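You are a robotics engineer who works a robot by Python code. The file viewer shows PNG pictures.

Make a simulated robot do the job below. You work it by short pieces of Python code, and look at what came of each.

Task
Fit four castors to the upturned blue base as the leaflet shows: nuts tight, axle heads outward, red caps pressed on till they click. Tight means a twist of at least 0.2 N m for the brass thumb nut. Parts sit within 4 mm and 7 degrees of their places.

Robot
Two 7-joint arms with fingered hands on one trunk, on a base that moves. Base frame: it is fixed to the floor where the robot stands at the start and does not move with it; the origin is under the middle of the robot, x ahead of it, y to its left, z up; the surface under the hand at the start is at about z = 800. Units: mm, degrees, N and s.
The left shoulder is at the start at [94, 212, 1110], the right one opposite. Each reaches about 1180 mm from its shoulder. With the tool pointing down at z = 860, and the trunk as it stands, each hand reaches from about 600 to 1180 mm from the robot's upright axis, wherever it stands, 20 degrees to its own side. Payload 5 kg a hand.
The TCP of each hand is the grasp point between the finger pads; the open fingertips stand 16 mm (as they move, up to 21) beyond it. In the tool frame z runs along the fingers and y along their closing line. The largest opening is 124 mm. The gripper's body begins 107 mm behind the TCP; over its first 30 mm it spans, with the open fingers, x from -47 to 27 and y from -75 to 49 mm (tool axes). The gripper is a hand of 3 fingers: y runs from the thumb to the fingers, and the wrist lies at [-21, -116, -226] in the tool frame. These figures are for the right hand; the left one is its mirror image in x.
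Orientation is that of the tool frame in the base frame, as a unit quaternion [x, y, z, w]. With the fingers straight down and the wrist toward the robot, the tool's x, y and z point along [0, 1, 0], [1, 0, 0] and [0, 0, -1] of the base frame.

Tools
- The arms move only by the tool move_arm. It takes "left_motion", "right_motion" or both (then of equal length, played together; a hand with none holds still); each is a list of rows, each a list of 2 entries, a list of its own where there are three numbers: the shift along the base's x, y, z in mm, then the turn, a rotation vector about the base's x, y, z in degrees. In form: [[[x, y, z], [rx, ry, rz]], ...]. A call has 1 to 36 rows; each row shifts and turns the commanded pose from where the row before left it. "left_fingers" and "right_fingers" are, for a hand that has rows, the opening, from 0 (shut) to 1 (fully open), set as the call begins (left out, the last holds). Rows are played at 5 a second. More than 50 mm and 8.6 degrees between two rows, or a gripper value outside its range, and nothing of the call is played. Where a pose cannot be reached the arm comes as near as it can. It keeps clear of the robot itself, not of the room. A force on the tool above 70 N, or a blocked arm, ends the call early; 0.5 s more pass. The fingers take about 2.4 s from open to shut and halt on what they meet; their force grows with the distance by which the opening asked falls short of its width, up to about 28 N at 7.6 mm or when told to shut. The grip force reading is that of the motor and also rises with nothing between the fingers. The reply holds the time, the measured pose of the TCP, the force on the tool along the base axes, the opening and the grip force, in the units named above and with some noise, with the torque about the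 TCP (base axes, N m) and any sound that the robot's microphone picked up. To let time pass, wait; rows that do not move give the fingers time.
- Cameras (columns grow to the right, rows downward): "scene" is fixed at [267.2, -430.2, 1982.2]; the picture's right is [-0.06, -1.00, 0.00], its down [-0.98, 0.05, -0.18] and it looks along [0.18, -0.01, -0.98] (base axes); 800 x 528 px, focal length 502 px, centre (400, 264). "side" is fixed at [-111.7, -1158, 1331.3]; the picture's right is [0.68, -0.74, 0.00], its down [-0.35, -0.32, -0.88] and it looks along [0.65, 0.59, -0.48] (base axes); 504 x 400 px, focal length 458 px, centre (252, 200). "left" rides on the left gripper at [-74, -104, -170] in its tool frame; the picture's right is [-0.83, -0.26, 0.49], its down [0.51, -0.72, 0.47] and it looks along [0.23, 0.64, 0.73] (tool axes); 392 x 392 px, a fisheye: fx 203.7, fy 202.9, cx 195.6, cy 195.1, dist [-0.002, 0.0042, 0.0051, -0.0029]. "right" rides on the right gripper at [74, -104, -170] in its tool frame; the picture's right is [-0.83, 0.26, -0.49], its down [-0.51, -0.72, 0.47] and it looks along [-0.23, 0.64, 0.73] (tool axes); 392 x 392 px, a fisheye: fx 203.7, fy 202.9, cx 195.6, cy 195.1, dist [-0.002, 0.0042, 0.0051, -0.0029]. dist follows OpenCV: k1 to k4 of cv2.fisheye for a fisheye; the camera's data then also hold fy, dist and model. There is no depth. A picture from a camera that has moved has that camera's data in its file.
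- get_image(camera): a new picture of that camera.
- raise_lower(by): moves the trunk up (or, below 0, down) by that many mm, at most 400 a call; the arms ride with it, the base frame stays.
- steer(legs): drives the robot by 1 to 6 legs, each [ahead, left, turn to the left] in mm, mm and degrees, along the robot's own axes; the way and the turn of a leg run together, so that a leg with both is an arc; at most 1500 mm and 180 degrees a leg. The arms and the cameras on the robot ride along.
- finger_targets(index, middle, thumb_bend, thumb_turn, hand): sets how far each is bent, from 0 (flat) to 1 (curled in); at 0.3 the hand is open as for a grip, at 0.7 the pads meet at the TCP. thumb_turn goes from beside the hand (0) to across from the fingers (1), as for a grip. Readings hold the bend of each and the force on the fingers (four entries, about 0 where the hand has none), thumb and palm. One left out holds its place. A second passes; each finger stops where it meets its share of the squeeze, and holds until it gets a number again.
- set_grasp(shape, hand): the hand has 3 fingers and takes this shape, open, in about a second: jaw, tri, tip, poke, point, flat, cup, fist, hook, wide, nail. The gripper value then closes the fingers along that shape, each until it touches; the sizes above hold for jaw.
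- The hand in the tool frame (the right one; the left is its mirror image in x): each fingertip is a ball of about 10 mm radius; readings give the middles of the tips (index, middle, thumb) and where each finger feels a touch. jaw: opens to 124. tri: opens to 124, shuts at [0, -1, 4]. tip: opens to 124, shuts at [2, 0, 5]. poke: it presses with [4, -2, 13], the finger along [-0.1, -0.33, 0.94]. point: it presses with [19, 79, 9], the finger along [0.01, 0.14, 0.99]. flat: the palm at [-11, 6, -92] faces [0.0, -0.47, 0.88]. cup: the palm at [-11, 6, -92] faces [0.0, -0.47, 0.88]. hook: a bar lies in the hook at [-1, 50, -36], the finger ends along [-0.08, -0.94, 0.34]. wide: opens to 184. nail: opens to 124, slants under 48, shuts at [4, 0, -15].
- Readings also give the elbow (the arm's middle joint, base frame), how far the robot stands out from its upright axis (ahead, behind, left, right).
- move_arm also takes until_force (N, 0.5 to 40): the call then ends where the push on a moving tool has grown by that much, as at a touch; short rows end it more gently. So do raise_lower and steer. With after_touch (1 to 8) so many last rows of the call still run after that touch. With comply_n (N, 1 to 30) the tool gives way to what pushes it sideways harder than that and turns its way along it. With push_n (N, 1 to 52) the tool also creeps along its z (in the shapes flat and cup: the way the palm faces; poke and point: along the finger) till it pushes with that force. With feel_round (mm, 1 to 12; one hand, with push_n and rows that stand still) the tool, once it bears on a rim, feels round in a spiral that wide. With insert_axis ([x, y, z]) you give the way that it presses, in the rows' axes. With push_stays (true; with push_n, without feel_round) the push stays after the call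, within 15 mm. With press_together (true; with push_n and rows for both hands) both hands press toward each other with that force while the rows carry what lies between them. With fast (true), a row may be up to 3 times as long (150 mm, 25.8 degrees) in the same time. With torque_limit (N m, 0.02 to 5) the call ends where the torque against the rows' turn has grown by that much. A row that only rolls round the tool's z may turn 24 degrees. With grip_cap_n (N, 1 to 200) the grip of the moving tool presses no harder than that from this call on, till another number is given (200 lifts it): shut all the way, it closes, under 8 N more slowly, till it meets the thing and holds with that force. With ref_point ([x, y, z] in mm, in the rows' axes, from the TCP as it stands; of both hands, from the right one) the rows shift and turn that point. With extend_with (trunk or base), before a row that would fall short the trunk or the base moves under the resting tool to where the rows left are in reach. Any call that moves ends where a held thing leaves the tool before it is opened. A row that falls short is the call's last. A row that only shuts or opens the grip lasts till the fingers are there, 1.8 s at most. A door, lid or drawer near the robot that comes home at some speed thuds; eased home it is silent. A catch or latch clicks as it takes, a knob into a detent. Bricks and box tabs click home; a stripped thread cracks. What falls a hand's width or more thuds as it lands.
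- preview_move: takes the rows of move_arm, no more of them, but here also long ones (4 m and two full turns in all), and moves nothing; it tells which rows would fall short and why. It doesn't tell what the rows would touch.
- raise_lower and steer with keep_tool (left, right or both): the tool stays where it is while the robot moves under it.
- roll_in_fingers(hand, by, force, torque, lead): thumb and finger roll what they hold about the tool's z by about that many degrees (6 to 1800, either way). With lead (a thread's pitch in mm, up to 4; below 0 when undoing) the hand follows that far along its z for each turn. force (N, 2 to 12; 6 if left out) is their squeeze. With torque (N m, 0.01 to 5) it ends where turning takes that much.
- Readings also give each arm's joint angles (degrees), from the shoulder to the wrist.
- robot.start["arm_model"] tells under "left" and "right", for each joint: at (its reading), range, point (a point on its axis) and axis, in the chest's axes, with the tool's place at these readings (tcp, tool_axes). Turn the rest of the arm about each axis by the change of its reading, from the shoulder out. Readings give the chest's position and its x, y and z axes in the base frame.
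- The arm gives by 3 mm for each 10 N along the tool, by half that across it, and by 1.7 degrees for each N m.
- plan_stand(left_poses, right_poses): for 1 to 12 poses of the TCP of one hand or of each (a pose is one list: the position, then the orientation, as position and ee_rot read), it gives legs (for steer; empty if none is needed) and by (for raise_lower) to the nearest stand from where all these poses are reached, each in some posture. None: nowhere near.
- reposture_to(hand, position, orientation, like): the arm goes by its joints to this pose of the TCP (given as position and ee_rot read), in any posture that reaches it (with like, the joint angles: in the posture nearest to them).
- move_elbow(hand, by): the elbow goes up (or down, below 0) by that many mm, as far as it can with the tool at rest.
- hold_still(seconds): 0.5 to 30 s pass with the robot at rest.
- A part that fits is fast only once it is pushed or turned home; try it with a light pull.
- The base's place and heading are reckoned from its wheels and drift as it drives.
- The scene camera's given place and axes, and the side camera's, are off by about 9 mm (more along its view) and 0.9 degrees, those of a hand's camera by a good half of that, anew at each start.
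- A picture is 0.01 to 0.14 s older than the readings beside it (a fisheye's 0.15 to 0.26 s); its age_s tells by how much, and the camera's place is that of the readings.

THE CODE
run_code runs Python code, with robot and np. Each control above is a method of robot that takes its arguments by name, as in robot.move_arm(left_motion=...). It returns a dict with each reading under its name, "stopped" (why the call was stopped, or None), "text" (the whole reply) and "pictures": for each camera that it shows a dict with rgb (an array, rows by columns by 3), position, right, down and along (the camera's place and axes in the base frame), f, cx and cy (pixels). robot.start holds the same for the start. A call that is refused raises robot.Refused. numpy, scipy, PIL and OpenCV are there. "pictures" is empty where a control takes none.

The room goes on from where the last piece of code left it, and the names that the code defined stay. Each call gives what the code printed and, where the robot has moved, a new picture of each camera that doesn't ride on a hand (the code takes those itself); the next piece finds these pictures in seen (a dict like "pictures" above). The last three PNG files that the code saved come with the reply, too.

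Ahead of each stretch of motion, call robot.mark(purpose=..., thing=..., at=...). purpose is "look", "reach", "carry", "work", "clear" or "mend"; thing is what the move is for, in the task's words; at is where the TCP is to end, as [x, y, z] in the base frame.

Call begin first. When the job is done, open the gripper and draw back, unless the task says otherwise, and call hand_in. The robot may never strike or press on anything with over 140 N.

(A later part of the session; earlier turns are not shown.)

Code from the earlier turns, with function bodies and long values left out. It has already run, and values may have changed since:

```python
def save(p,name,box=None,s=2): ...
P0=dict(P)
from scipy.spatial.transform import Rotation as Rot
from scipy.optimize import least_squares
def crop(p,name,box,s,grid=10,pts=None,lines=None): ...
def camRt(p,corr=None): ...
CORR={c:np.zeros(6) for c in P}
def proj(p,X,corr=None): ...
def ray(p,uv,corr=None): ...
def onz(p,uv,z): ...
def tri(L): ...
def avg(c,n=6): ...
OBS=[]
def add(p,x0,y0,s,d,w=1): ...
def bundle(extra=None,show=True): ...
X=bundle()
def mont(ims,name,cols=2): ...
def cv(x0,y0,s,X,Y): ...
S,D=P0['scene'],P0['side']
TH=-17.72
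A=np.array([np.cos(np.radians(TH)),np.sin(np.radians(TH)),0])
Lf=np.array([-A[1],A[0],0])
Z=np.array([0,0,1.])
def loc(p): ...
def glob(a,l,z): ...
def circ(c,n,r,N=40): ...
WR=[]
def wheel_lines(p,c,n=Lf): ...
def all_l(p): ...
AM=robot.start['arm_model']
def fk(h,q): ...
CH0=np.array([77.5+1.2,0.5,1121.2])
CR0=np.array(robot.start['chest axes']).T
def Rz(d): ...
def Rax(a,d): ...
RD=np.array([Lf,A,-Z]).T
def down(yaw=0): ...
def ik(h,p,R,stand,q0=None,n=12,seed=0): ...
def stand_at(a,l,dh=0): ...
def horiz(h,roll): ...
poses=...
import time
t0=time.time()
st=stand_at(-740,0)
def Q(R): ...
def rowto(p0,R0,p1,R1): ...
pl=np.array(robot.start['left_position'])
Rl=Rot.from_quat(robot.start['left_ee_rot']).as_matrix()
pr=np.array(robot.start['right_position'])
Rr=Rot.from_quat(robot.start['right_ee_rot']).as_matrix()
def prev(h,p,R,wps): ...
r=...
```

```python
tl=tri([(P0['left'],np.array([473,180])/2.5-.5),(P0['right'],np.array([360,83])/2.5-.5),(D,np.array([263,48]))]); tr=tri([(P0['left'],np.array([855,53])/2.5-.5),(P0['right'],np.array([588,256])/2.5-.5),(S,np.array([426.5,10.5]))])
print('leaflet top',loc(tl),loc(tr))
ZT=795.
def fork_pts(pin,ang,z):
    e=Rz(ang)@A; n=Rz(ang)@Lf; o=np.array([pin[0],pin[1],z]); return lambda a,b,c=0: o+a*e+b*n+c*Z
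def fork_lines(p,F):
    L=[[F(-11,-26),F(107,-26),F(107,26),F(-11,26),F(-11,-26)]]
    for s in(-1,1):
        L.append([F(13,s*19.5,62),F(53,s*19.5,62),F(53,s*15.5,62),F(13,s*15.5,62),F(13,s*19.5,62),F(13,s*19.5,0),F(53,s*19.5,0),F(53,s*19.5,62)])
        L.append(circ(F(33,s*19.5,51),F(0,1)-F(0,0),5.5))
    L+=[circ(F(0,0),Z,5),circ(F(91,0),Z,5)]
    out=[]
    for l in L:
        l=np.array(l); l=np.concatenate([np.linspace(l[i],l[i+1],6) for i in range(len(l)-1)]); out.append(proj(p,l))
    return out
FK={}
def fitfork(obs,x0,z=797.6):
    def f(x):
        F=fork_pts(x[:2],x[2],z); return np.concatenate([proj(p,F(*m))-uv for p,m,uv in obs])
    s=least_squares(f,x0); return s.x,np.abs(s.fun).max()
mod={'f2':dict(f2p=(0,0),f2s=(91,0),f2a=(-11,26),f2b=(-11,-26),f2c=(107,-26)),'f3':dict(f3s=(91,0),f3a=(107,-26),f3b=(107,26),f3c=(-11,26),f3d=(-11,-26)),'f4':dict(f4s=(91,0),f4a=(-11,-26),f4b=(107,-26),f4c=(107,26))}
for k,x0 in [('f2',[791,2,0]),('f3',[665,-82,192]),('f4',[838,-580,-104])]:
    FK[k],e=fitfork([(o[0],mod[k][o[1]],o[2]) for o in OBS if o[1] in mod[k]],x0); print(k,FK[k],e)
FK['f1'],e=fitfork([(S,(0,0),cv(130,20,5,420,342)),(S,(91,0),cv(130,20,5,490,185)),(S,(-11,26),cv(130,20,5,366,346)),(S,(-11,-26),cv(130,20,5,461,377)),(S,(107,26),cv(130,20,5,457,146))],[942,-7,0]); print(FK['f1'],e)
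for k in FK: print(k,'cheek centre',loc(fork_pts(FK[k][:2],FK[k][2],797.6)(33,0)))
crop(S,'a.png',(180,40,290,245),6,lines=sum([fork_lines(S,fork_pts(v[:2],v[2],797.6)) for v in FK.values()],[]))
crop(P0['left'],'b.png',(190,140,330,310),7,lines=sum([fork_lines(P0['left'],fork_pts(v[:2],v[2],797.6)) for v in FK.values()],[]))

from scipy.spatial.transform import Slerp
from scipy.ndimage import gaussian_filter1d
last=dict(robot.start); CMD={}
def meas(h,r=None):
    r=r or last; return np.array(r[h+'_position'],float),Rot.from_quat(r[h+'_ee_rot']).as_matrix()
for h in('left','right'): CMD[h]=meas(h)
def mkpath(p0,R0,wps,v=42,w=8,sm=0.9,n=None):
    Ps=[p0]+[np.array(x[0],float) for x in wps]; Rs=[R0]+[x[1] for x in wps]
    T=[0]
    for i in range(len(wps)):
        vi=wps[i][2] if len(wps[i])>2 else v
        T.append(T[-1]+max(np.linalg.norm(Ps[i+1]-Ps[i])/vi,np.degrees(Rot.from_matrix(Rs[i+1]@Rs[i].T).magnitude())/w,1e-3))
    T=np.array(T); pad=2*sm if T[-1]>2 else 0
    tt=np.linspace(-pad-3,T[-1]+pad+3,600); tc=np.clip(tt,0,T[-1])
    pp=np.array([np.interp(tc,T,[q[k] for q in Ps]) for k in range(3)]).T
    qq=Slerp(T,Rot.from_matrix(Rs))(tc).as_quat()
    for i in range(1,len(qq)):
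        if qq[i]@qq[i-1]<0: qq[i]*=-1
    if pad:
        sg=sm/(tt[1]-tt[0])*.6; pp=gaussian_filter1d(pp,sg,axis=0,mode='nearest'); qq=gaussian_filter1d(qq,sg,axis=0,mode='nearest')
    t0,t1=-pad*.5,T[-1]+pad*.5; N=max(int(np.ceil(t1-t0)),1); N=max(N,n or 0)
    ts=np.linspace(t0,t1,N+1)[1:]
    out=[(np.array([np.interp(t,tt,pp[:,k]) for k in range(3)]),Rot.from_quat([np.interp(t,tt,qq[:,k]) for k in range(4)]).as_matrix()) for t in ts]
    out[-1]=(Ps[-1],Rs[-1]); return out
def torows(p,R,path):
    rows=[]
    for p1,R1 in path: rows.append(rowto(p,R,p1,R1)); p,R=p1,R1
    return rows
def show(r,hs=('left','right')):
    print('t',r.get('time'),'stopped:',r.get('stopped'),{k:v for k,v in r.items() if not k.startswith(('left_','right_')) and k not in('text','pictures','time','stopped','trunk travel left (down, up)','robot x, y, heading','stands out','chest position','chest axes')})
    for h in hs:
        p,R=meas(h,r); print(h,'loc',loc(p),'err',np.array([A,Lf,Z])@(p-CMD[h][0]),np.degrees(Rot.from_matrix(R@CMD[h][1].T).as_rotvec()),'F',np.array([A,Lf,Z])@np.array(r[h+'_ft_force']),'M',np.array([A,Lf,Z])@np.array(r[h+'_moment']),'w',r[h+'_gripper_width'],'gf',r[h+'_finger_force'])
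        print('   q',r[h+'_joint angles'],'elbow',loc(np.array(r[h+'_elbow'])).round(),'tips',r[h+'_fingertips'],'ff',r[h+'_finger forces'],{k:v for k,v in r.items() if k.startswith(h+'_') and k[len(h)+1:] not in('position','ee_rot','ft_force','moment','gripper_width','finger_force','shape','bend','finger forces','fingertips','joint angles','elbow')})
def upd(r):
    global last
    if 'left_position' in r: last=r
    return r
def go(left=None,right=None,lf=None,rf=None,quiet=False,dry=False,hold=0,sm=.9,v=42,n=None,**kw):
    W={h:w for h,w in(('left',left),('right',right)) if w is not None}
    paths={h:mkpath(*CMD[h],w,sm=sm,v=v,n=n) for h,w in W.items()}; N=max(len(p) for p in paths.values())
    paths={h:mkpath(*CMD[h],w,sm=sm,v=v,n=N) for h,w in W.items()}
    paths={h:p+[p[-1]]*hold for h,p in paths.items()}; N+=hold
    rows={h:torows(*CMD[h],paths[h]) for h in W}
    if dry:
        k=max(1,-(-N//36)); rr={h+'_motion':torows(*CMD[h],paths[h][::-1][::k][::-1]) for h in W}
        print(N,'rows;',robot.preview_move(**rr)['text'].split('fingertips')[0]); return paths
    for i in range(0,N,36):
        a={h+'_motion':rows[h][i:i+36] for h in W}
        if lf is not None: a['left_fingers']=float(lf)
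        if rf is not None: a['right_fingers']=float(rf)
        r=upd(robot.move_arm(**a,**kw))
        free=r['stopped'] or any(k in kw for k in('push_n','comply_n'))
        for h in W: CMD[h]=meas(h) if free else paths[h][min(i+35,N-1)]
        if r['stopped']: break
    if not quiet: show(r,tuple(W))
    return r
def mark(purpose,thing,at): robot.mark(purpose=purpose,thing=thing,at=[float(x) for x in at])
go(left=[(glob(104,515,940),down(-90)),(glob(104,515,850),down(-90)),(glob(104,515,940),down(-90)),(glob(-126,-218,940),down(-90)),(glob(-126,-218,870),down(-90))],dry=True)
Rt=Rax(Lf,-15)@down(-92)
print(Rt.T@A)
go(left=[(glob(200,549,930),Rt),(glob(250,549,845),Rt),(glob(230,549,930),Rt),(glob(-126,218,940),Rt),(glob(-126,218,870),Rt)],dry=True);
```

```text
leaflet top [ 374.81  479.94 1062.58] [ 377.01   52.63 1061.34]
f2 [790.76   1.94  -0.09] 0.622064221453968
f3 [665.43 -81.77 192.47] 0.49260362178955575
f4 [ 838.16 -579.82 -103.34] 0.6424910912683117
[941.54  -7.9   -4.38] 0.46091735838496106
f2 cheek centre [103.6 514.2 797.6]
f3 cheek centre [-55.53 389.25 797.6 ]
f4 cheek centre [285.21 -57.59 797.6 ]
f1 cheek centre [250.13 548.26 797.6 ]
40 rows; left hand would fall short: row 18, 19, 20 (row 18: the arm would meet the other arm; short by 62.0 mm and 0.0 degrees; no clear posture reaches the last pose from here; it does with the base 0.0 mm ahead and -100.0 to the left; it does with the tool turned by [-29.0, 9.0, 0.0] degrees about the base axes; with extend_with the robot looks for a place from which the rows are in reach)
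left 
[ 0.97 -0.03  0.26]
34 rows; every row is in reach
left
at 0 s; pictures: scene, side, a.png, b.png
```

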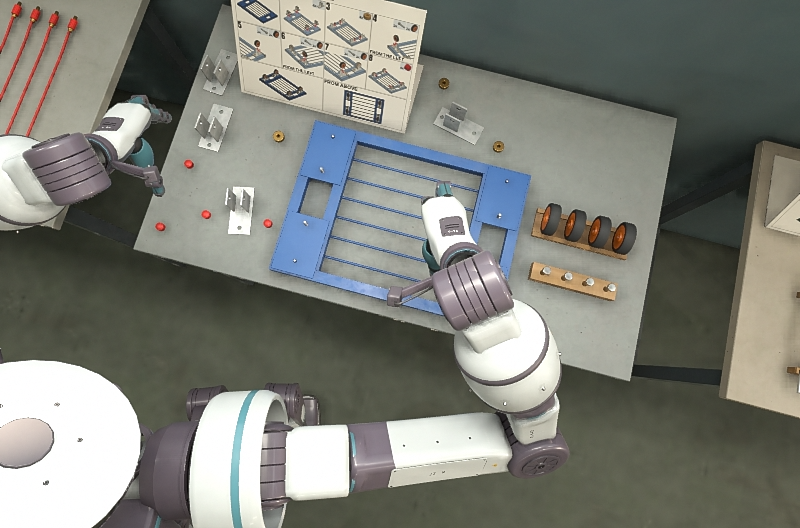

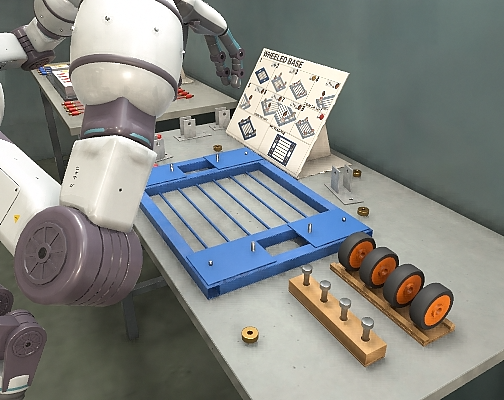

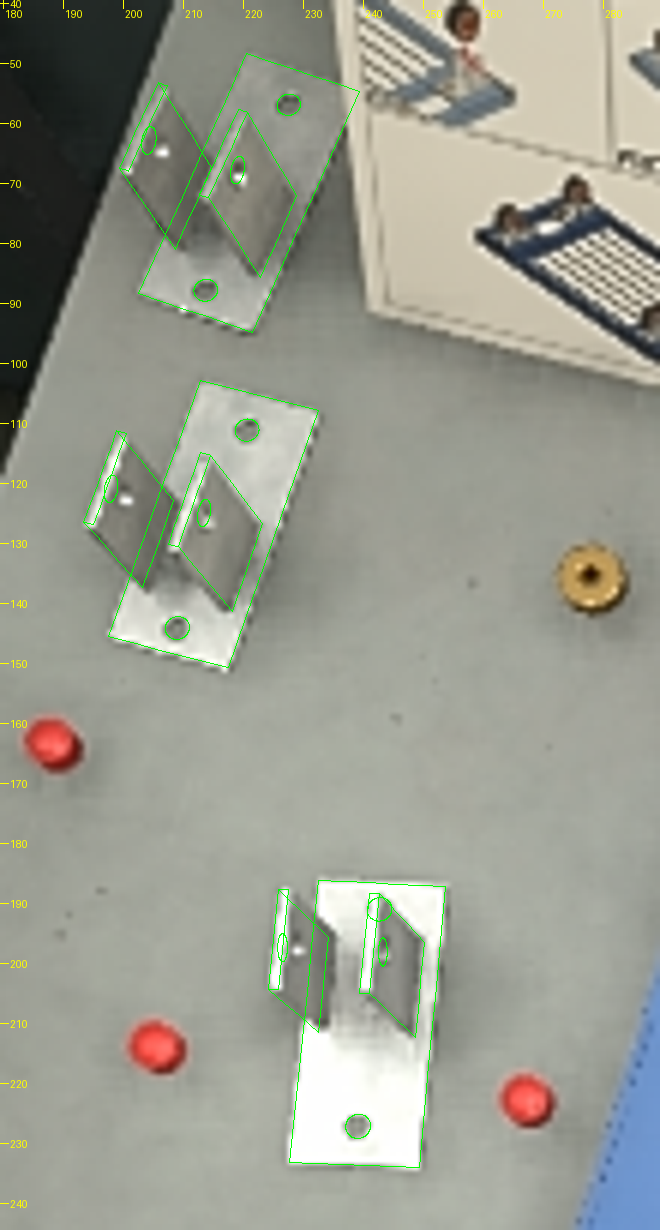

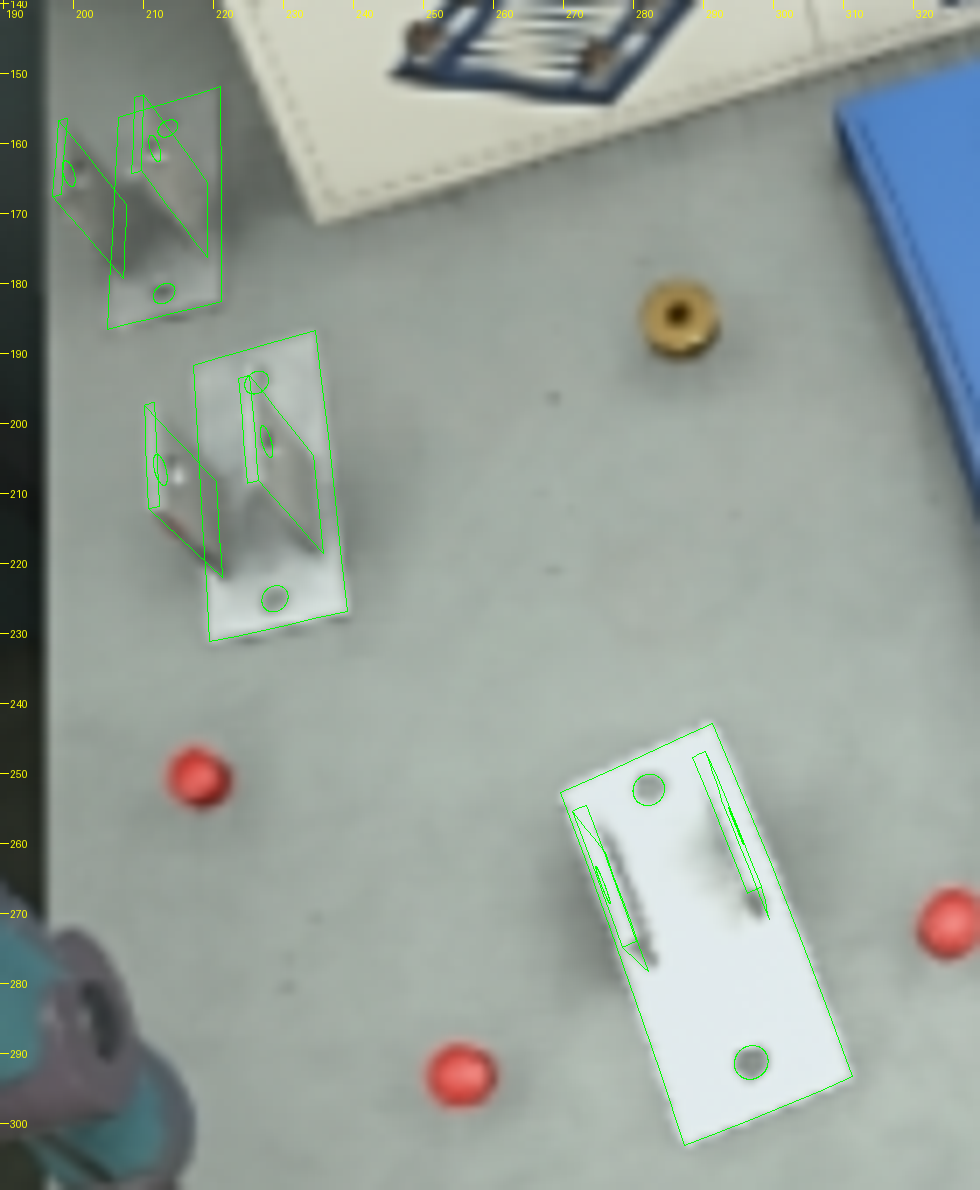

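```python
def FF(k): return fork_pts(FK[k][:2],FK[k][2],797.6)
Rg=down(FK['f3'][2]-270); c=FF('f3')(33,0,0); g=c-3*Rg[:,0]
pre=g+Z*100
mark('reach','castor fork',pre)
r=go(left=[(pre+Z*50,Rax(Z,8)@Rg),(pre,Rg)],lf=0.52)
IL=avg('left'); print(IL['position'],meas('left')[1].T@(IL['position']-meas('left')[0]))
crop(IL,'a.png',(0,0,392,392),3,grid=20,lines=fork_lines(IL,FF('f3')))
```

```text
t 3.2 stopped: None {"left joints allow a turn about the tool's z of": [160.0, -210.0]}
left loc [-57.52 388.03 897.7 ] err [ 0.94 -0.57  0.1 ] [-0.13 -0.34  0.09] F [-0.47  0.16  0.  ] M [-0.    0.01  0.  ] w 63.2 gf 0.1
   q [102.9, 29.2, -61.2, 109.2, 90.1, -77.6, -21.6] elbow [-331.  825.  960.] tips [[-8.1, 42.2, 5.6], [14.8, 41.9, 5.5], [-0.1, -43.2, 3.7]] ff [0.0, 0.1, 0.0, 0.0, 0.0, 0.0] {}
[ 563.7   31.4 1066.4] [ -75.25 -103.97 -169.34]
at 3 s; pictures: scene, side, a.png
```

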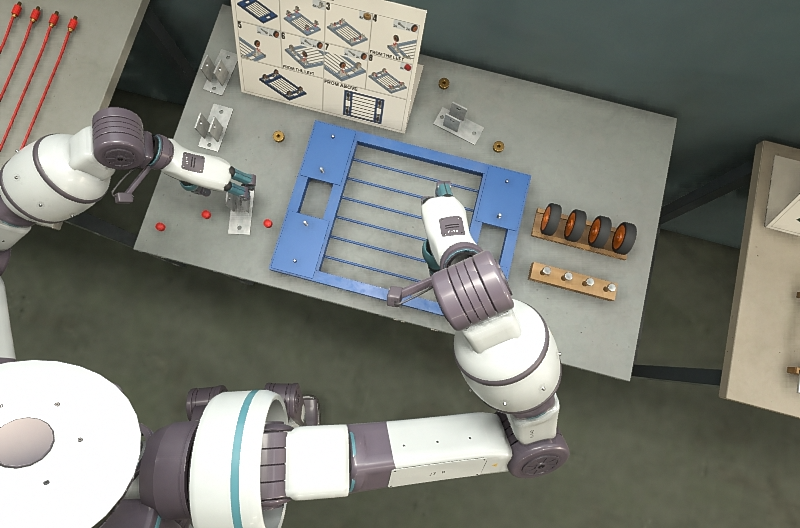

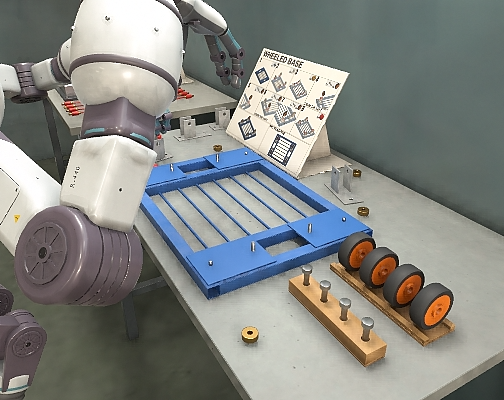

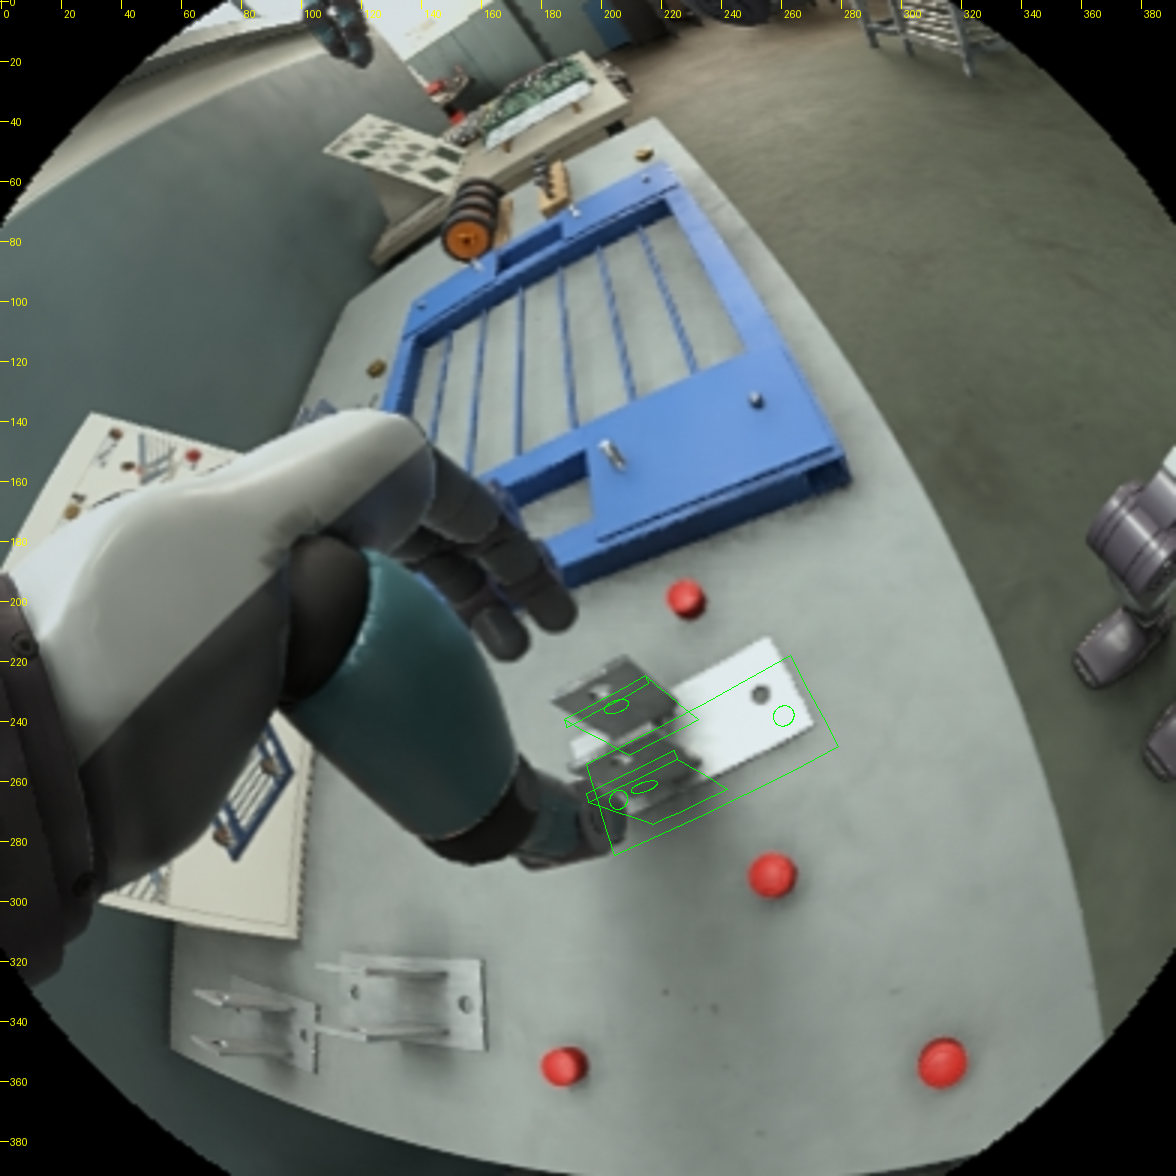

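```python
IL2=avg('left'); print({k:v for k,v in IL2.items() if k!='rgb'}); print(np.abs(IL2['rgb'].astype(int)-IL['rgb']).mean())
p,R=meas('left'); print(R.T@np.array([IL2['right'],IL2['down'],IL2['along']]).T); print(Rl.T@np.array([P0['left']['right'],P0['left']['down'],P0['left']['along']]).T)
print(last['text'])
crop(IL2,'a.png',(0,0,392,392),3,grid=20,pts=[proj(IL2,v) for v in X.values()])
```

```text
{'position': array([ 563.7,   31.4, 1066.4]), 'right': array([-0.8 ,  0.33, -0.5 ]), 'down': array([ 0.57,  0.67, -0.47]), 'along': array([ 0.18, -0.66, -0.73]), 'f': 203.7, 'cx': 195.6, 'cy': 195.1, 'fy': 202.9, 'dist': array([-0.  ,  0.  ,  0.01, -0.  ]), 'model': 'fisheye', 'age_s': 0.247, 'cam': 'left'}
2.532258694294044
[[-0.83  0.51  0.23]
 [-0.26 -0.72  0.64]
 [ 0.49  0.47  0.73]]
[[-0.83  0.51  0.23]
 [-0.26 -0.72  0.64]
 [ 0.49  0.47  0.73]]
time: 3.2
left_position: [630.3, -79.3, 897.7]
left_ee_rot: [0.999, -0.045, 0.003, 0.001]
left_ft_force: [-0.4, 0.3, 0.0]
left_moment: [0.0, 0.01, 0.0]
left_gripper_width: 63.2
left_finger_force: 0.1
left_shape: jaw
left_bend: [0.49, 0.49, 0.5, 1.0]
left_finger forces: [0.0, 0.1, 0.0, 0.0, 0.0, 0.0]
left_fingertips: [[-8.1, 42.2, 5.6], [14.8, 41.9, 5.5], [-0.1, -43.2, 3.7]]
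left_joint angles: [102.9, 29.2, -61.2, 109.2, 90.1, -77.6, -21.6]
left_elbow: [502.5, 419.8, 959.9]
right_position: [450.4, -515.8, 1118.3]
right_ee_rot: [0.707, 0.707, 0.0, -0.001]
right_ft_force: [0.8, -0.7, 0.5]
right_moment: [0.02, 0.01, -0.01]
right_gripper_width: 123.7
right_finger_force: 0.1
right_shape: jaw
right_bend: [0.3, 0.3, 0.3, 0.97]
right_finger forces: [0.0, 0.0, 0.0, 0.0, 0.0, 0.0]
right_fingertips: [[9.1, 70.9, 4.5], [-15.8, 72.4, 4.9], [-0.1, -71.9, 1.4]]
right_joint angles: [25.6, 73.4, 60.6, 128.2, 88.9, -107.1, 24.6]
right_elbow: [93.7, -678.9, 998.8]
left joints allow a turn about the tool's z of: [160.0, -210.0]
trunk travel left (down, up): [-300.0, 263.0]
robot x, y, heading: [-1.2, -0.9, -0.3]
stands out: [718.0, 294.0, 506.0, 762.0]
chest position: [77.5, -0.4, 1120.8]
chest axes: [[0.8193, 0.0, -0.5734], [0.0, 1.0, 0.0], [0.5734, 0.0, 0.8193]]
at 3 s; pictures: a.png
```

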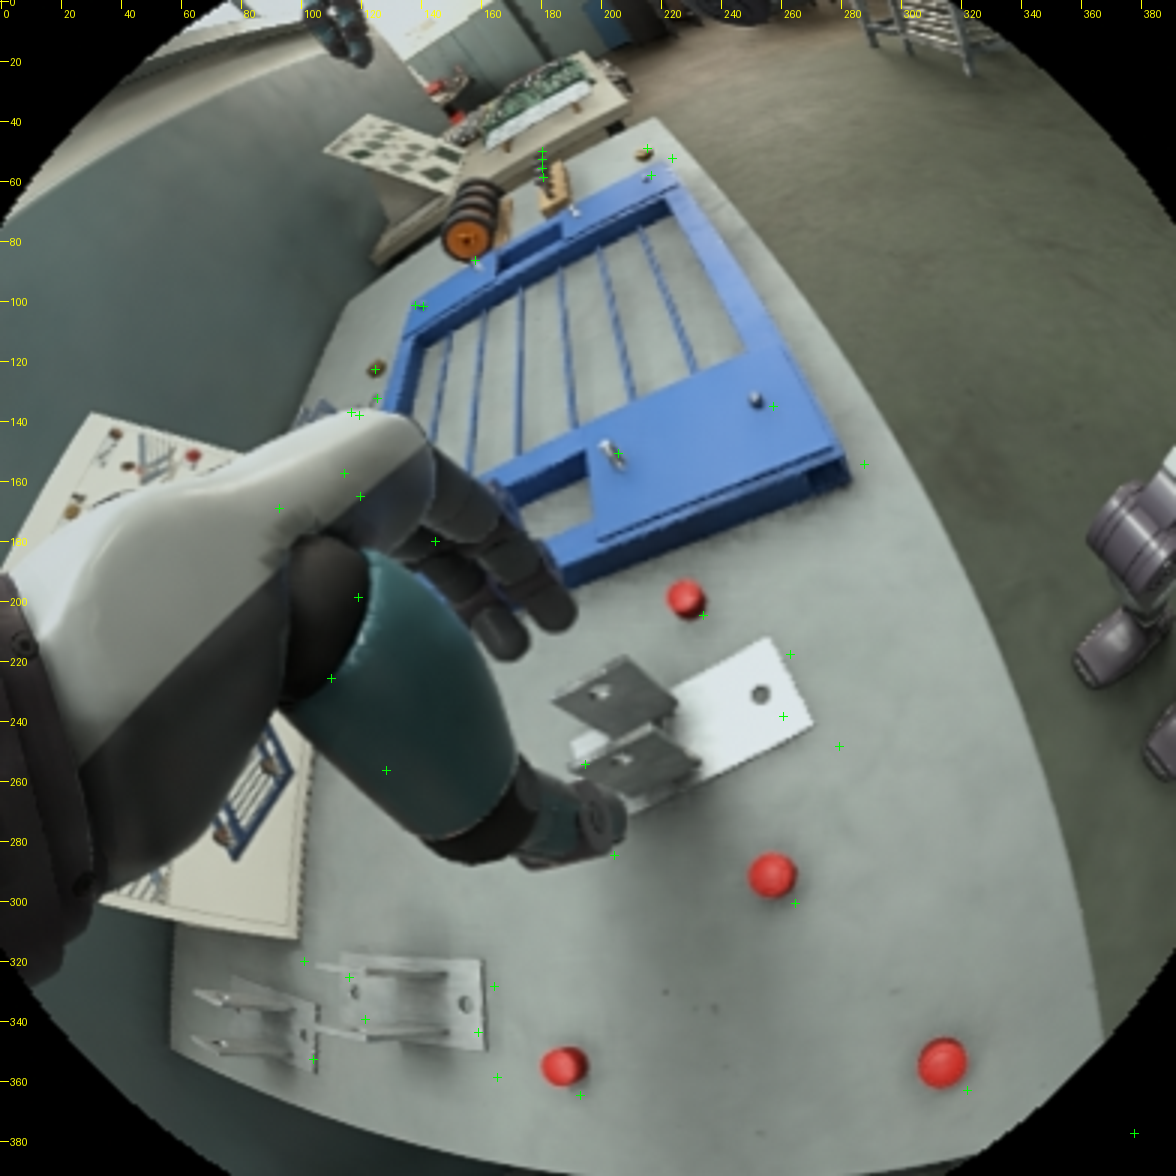

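```python
crop(IL2,'a.png',(170,120,300,310),7)
crop(IL2,'b.png',(50,300,330,375),5)
crop(IL2,'c.png',(110,35,240,135),9)
```

```text
at 3 s; pictures: a.png, b.png, c.png
```

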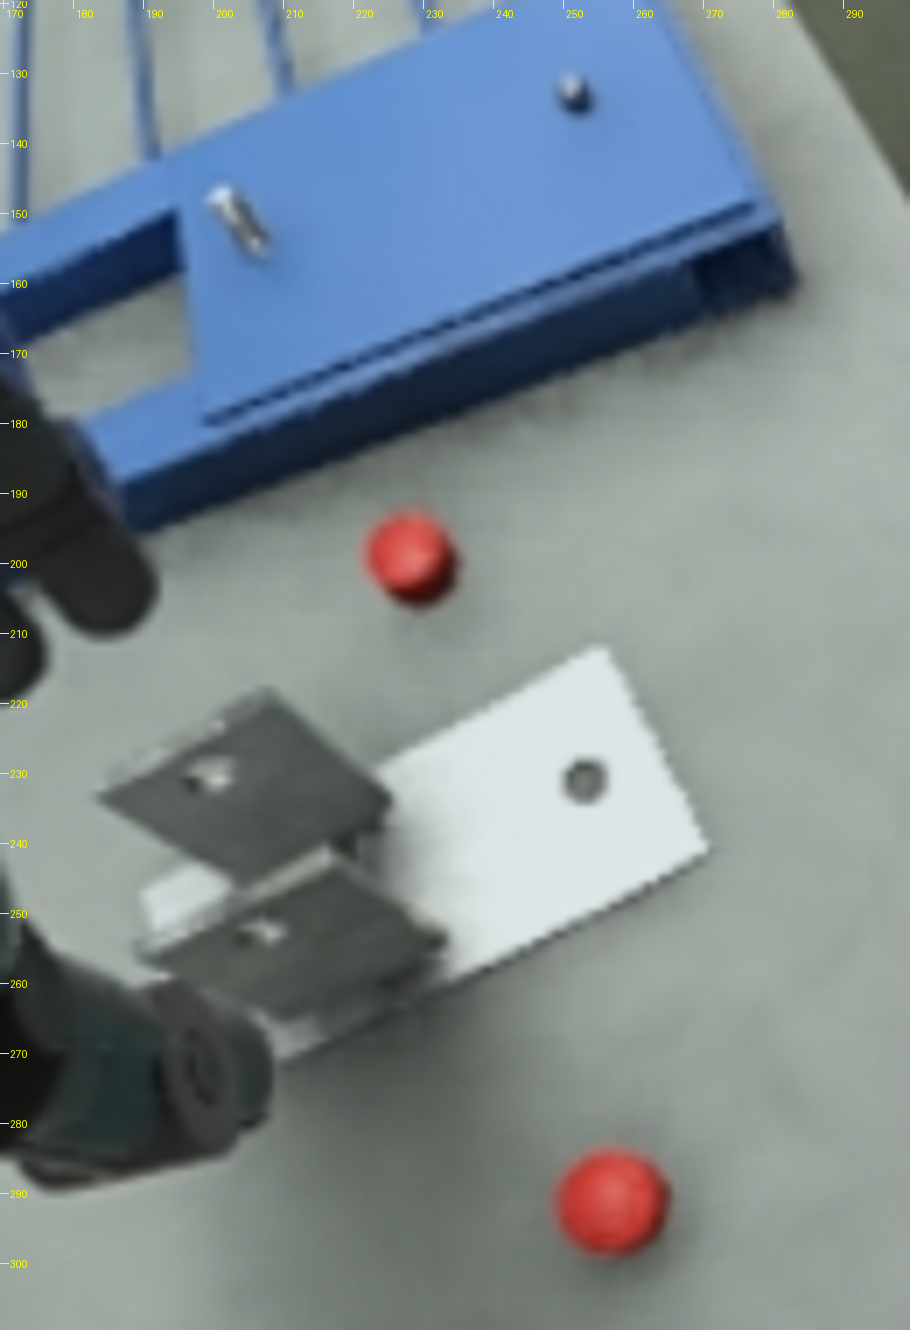

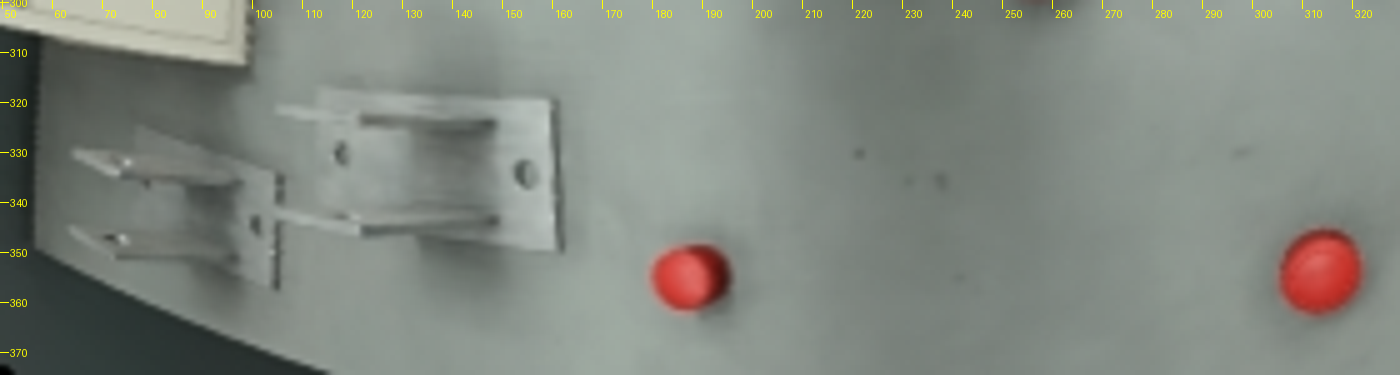

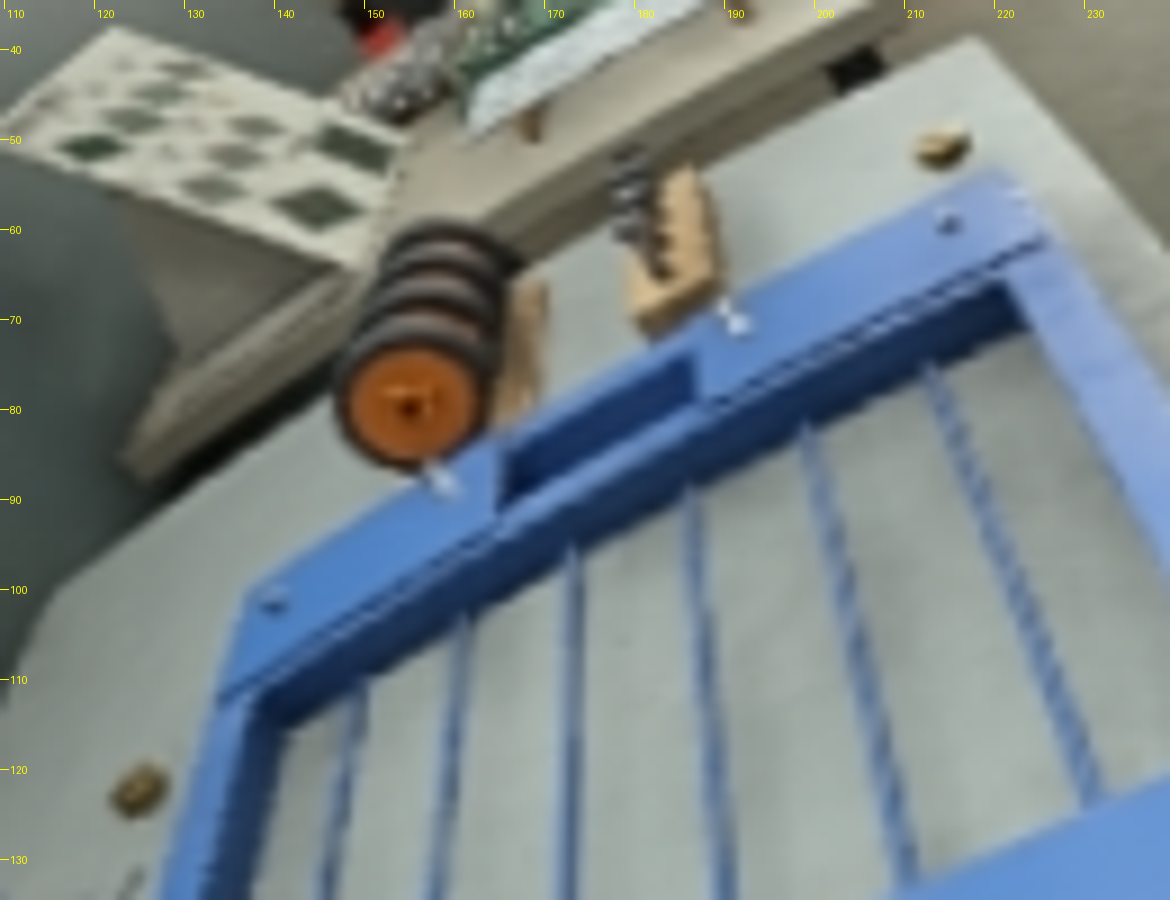

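```python
n0=len(OBS)
add(IL2,170,120,7,dict(capD=(411,558),capB=(612,1202),pinNL=(572,88),studNL=(222,198),f3s=(584,780),f3b=(602,644),f3a=(710,848),bNL=(777,217)))
add(IL2,50,300,5,dict(capA=(690,277),capC=(1321,271),f2p=(526,173),f2s=(341,153),f2a=(560,251),f2b=(553,98),f2c=(316,89),f1p=(255,224),leafL=(247,66)))
add(IL2,110,35,9,dict(nutN=(940,143),pinNR=(946,218),pinFR=(272,600),nutR=(136,785)),w=.6)
def pnp(p,obs,c0=None):
    s=least_squares(lambda c: np.concatenate([proj(p,x,c)-uv for x,uv in obs]),np.zeros(6) if c0 is None else c0); return s.x,s.fun
c,res=pnp(IL2,[(X[o[1]],o[2]) for o in OBS[n0:]]); print(c,res)
R_,t_=camRt(IL2,c); R0_,t0_=camRt(IL2,CORR['left']); print('world shift loc',np.array([A,Lf,Z])@(t_-t0_),np.degrees(Rot.from_matrix(R_@R0_.T).as_rotvec()))
bk={k:v.copy() for k,v in CORR.items()}; Xold=dict(X)
X=bundle()
print(np.mean([X[k]-Xold[k] for k in X],0))
```

```text
[  4.36  10.39 -14.12  -0.09   0.38  -0.37] [-0.06 -0.18 -0.12 -0.3   0.01  0.49  0.27 -0.41  0.48 -0.01  0.26 -0.11  0.14 -0.27 -0.4   0.2  -0.4  -0.15 -0.4  -0.4  -0.06  0.48  0.37  1.   -0.84 -0.44
 -0.32  0.11  0.35  0.08  0.64  0.67 -0.3   0.09  0.06 -0.38  0.19  0.04  0.51 -0.08 -0.19 -0.28]
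world shift loc [-6.56 15.78  2.38] [-0.02  0.48  0.12]
{'scene': array([ 6.29,  7.05, -8.15, -0.6 ,  0.92, -0.36]), 'side': array([  2.16,   4.57, -14.13,   0.37,  -0.12,   0.3 ]), 'left': array([ 5.97,  0.57, -8.89, -0.02,  0.24, -0.17]), 'right': array([ 9.78,  7.17, -0.32, -0.67,  0.1 , -0.  ])}
ax1 [ 419.59 -801.3   855.14] [0.1, 0.1, 0.1]
ax2 [ 404.04 -849.68  855.26] [0.1, 0.1, 0.1]
ax3 [ 388.51 -897.96  855.04] [0.3, 0.1, 0.1]
ax4 [ 372.87 -946.49  855.23] [0.0, 0.1, 0.2]
bFL [ 829.42 -275.93  819.44] [0.2, 0.1, 0.2]
bFR [ 661.08 -797.33  819.61] [0.3, 0.2]
bNL [ 461.87 -159.4   819.11] [0.5, 0.2, 0.2, 0.3]
bNR [ 294.15 -680.69  819.47] [0.2, 0.2]
capA [736.17  40.08 802.4 ] [0.1, 0.2, 0.1, 0.2]
capB [605.51  -3.99 802.41] [0.3, 0.2, 0.3, 0.0]
capC [579.98 105.5  802.46] [0.1, 0.3, 0.1]
capD [ 576.15 -152.44  802.54] [0.3, 0.4, 0.1, 0.1]
f1p [937.97 -18.96 798.77] [0.5, 0.4, 0.6]
f2a [782.98  19.7  798.27] [0.6, 0.2, 0.5]
f2b [766.15 -29.76 798.42] [0.2, 0.2, 0.3]
f2c [880.16 -66.76 798.52] [0.3, 0.7, 0.2]
f2p [785.94  -8.32 798.5 ] [0.2, 0.3, 0.3, 0.4]
f2s [873.   -37.28 798.8 ] [0.4, 0.5, 0.5]
f3a [555.8  -55.67 798.35] [0.5, 0.3, 0.6, 0.2]
f3b [ 551.01 -107.96  798.37] [0.3, 0.5, 0.1, 0.2]
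f3c [ 669.56 -119.35  798.38] [0.4, 0.3, 0.3]
f3d [673.68 -66.76 798.41] [0.4, 0.3]
f3s [569.74 -83.32 798.45] [0.3, 0.2, 0.1, 0.3]
f4a [ 816.92 -570.19  798.31] [0.1, 0.3]
f4b [ 755.85 -671.75  798.38] [0.4, 0.4]
f4c [ 799.99 -697.38  798.35] [0.3, 0.4]
f4s [ 787.11 -670.04  798.64] [0.4, 0.4]
leafL [924.52 -88.43 799.22] [0.4, 0.3, 0.5, 0.4, 0.3]
leafR [ 794.63 -496.86  799.76] [0.5, 0.3, 0.3]
nutF [ 921.03 -602.9   809.32] [0.1, 0.3, 0.7]
nutL [ 796.83 -181.64  809.34] [0.2, 0.3, 0.1, 0.4]
nutN [ 273.91 -800.03  809.16] [0.1, 0.1, 0.6]
nutR [ 745.01 -727.27  809.5 ] [0.3, 0.3, 0.3]
pinFL [ 780.74 -318.2   830.03] [0.2, 0.2, 0.1, 0.1]
pinFR [ 646.1  -735.05  830.1 ] [0.0, 0.1, 0.3]
pinNL [ 476.1  -221.23  830.21] [0.2, 0.3, 0.1, 0.1]
pinNR [ 342.25 -637.64  830.14] [0.1, 0.1, 0.2]
studFL [ 693.45 -290.08  844.46] [0.3, 0.3, 0.4, 0.4]
studFR [ 559.66 -706.85  844.26] [0.1, 0.1]
studNL [ 563.45 -248.53  844.33] [0.3, 0.1, 0.5, 0.2, 0.3]
tabNL [530.04 166.74 803.02] [0.0, 0.0]
[ -5.34 -11.47   0.8 ]
at 3 s; pictures: none, as the robot has not moved
```

```python
def tipsW(h,r=None):
    r=r or last; p,R=meas(h,r); return np.array(r[h+'_fingertips'])@R.T+p
def ball(p,c,rad,corr=None):
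    t=camRt(p,CORR[p['cam']] if corr is None else corr)[1]; return proj(p,circ(c,c-t,rad),corr)
S1=avg('scene'); D1=avg('side')
ims=[]
for C in (bk,CORR):
    ims.append(crop(IL2,None,(150,180,230,300),5,lines=[ball(IL2,t,10,C['left']) for t in tipsW('left')]))
    ims.append(crop(P0['left'],None,(140,150,230,320),3.5,lines=[ball(P0['left'],t,10,C['left']) for t in tipsW('left',robot.start)]))
    ims.append(crop(P0['right'],None,(150,150,240,320),3.5,lines=[ball(P0['right'],t,10,C['right']) for t in tipsW('right',robot.start)]))
mont(ims,'a.png',3)
ims=[]
for C in (bk,CORR):
    ims.append(crop(S1,None,(205,155,275,215),7,lines=[ball(S1,t,10,C['scene']) for t in tipsW('left')]))
    ims.append(crop(S,None,(125,90,185,205),4,lines=[ball(S1,t,10,C['scene']) for t in tipsW('left',robot.start)]))
    ims.append(crop(D1,None,(190,20,260,100),6,lines=[ball(D1,t,10,C['side']) for t in tipsW('right')]))
mont(ims,'b.png',3)
```

```text
at 3 s; pictures: a.png, b.png
```

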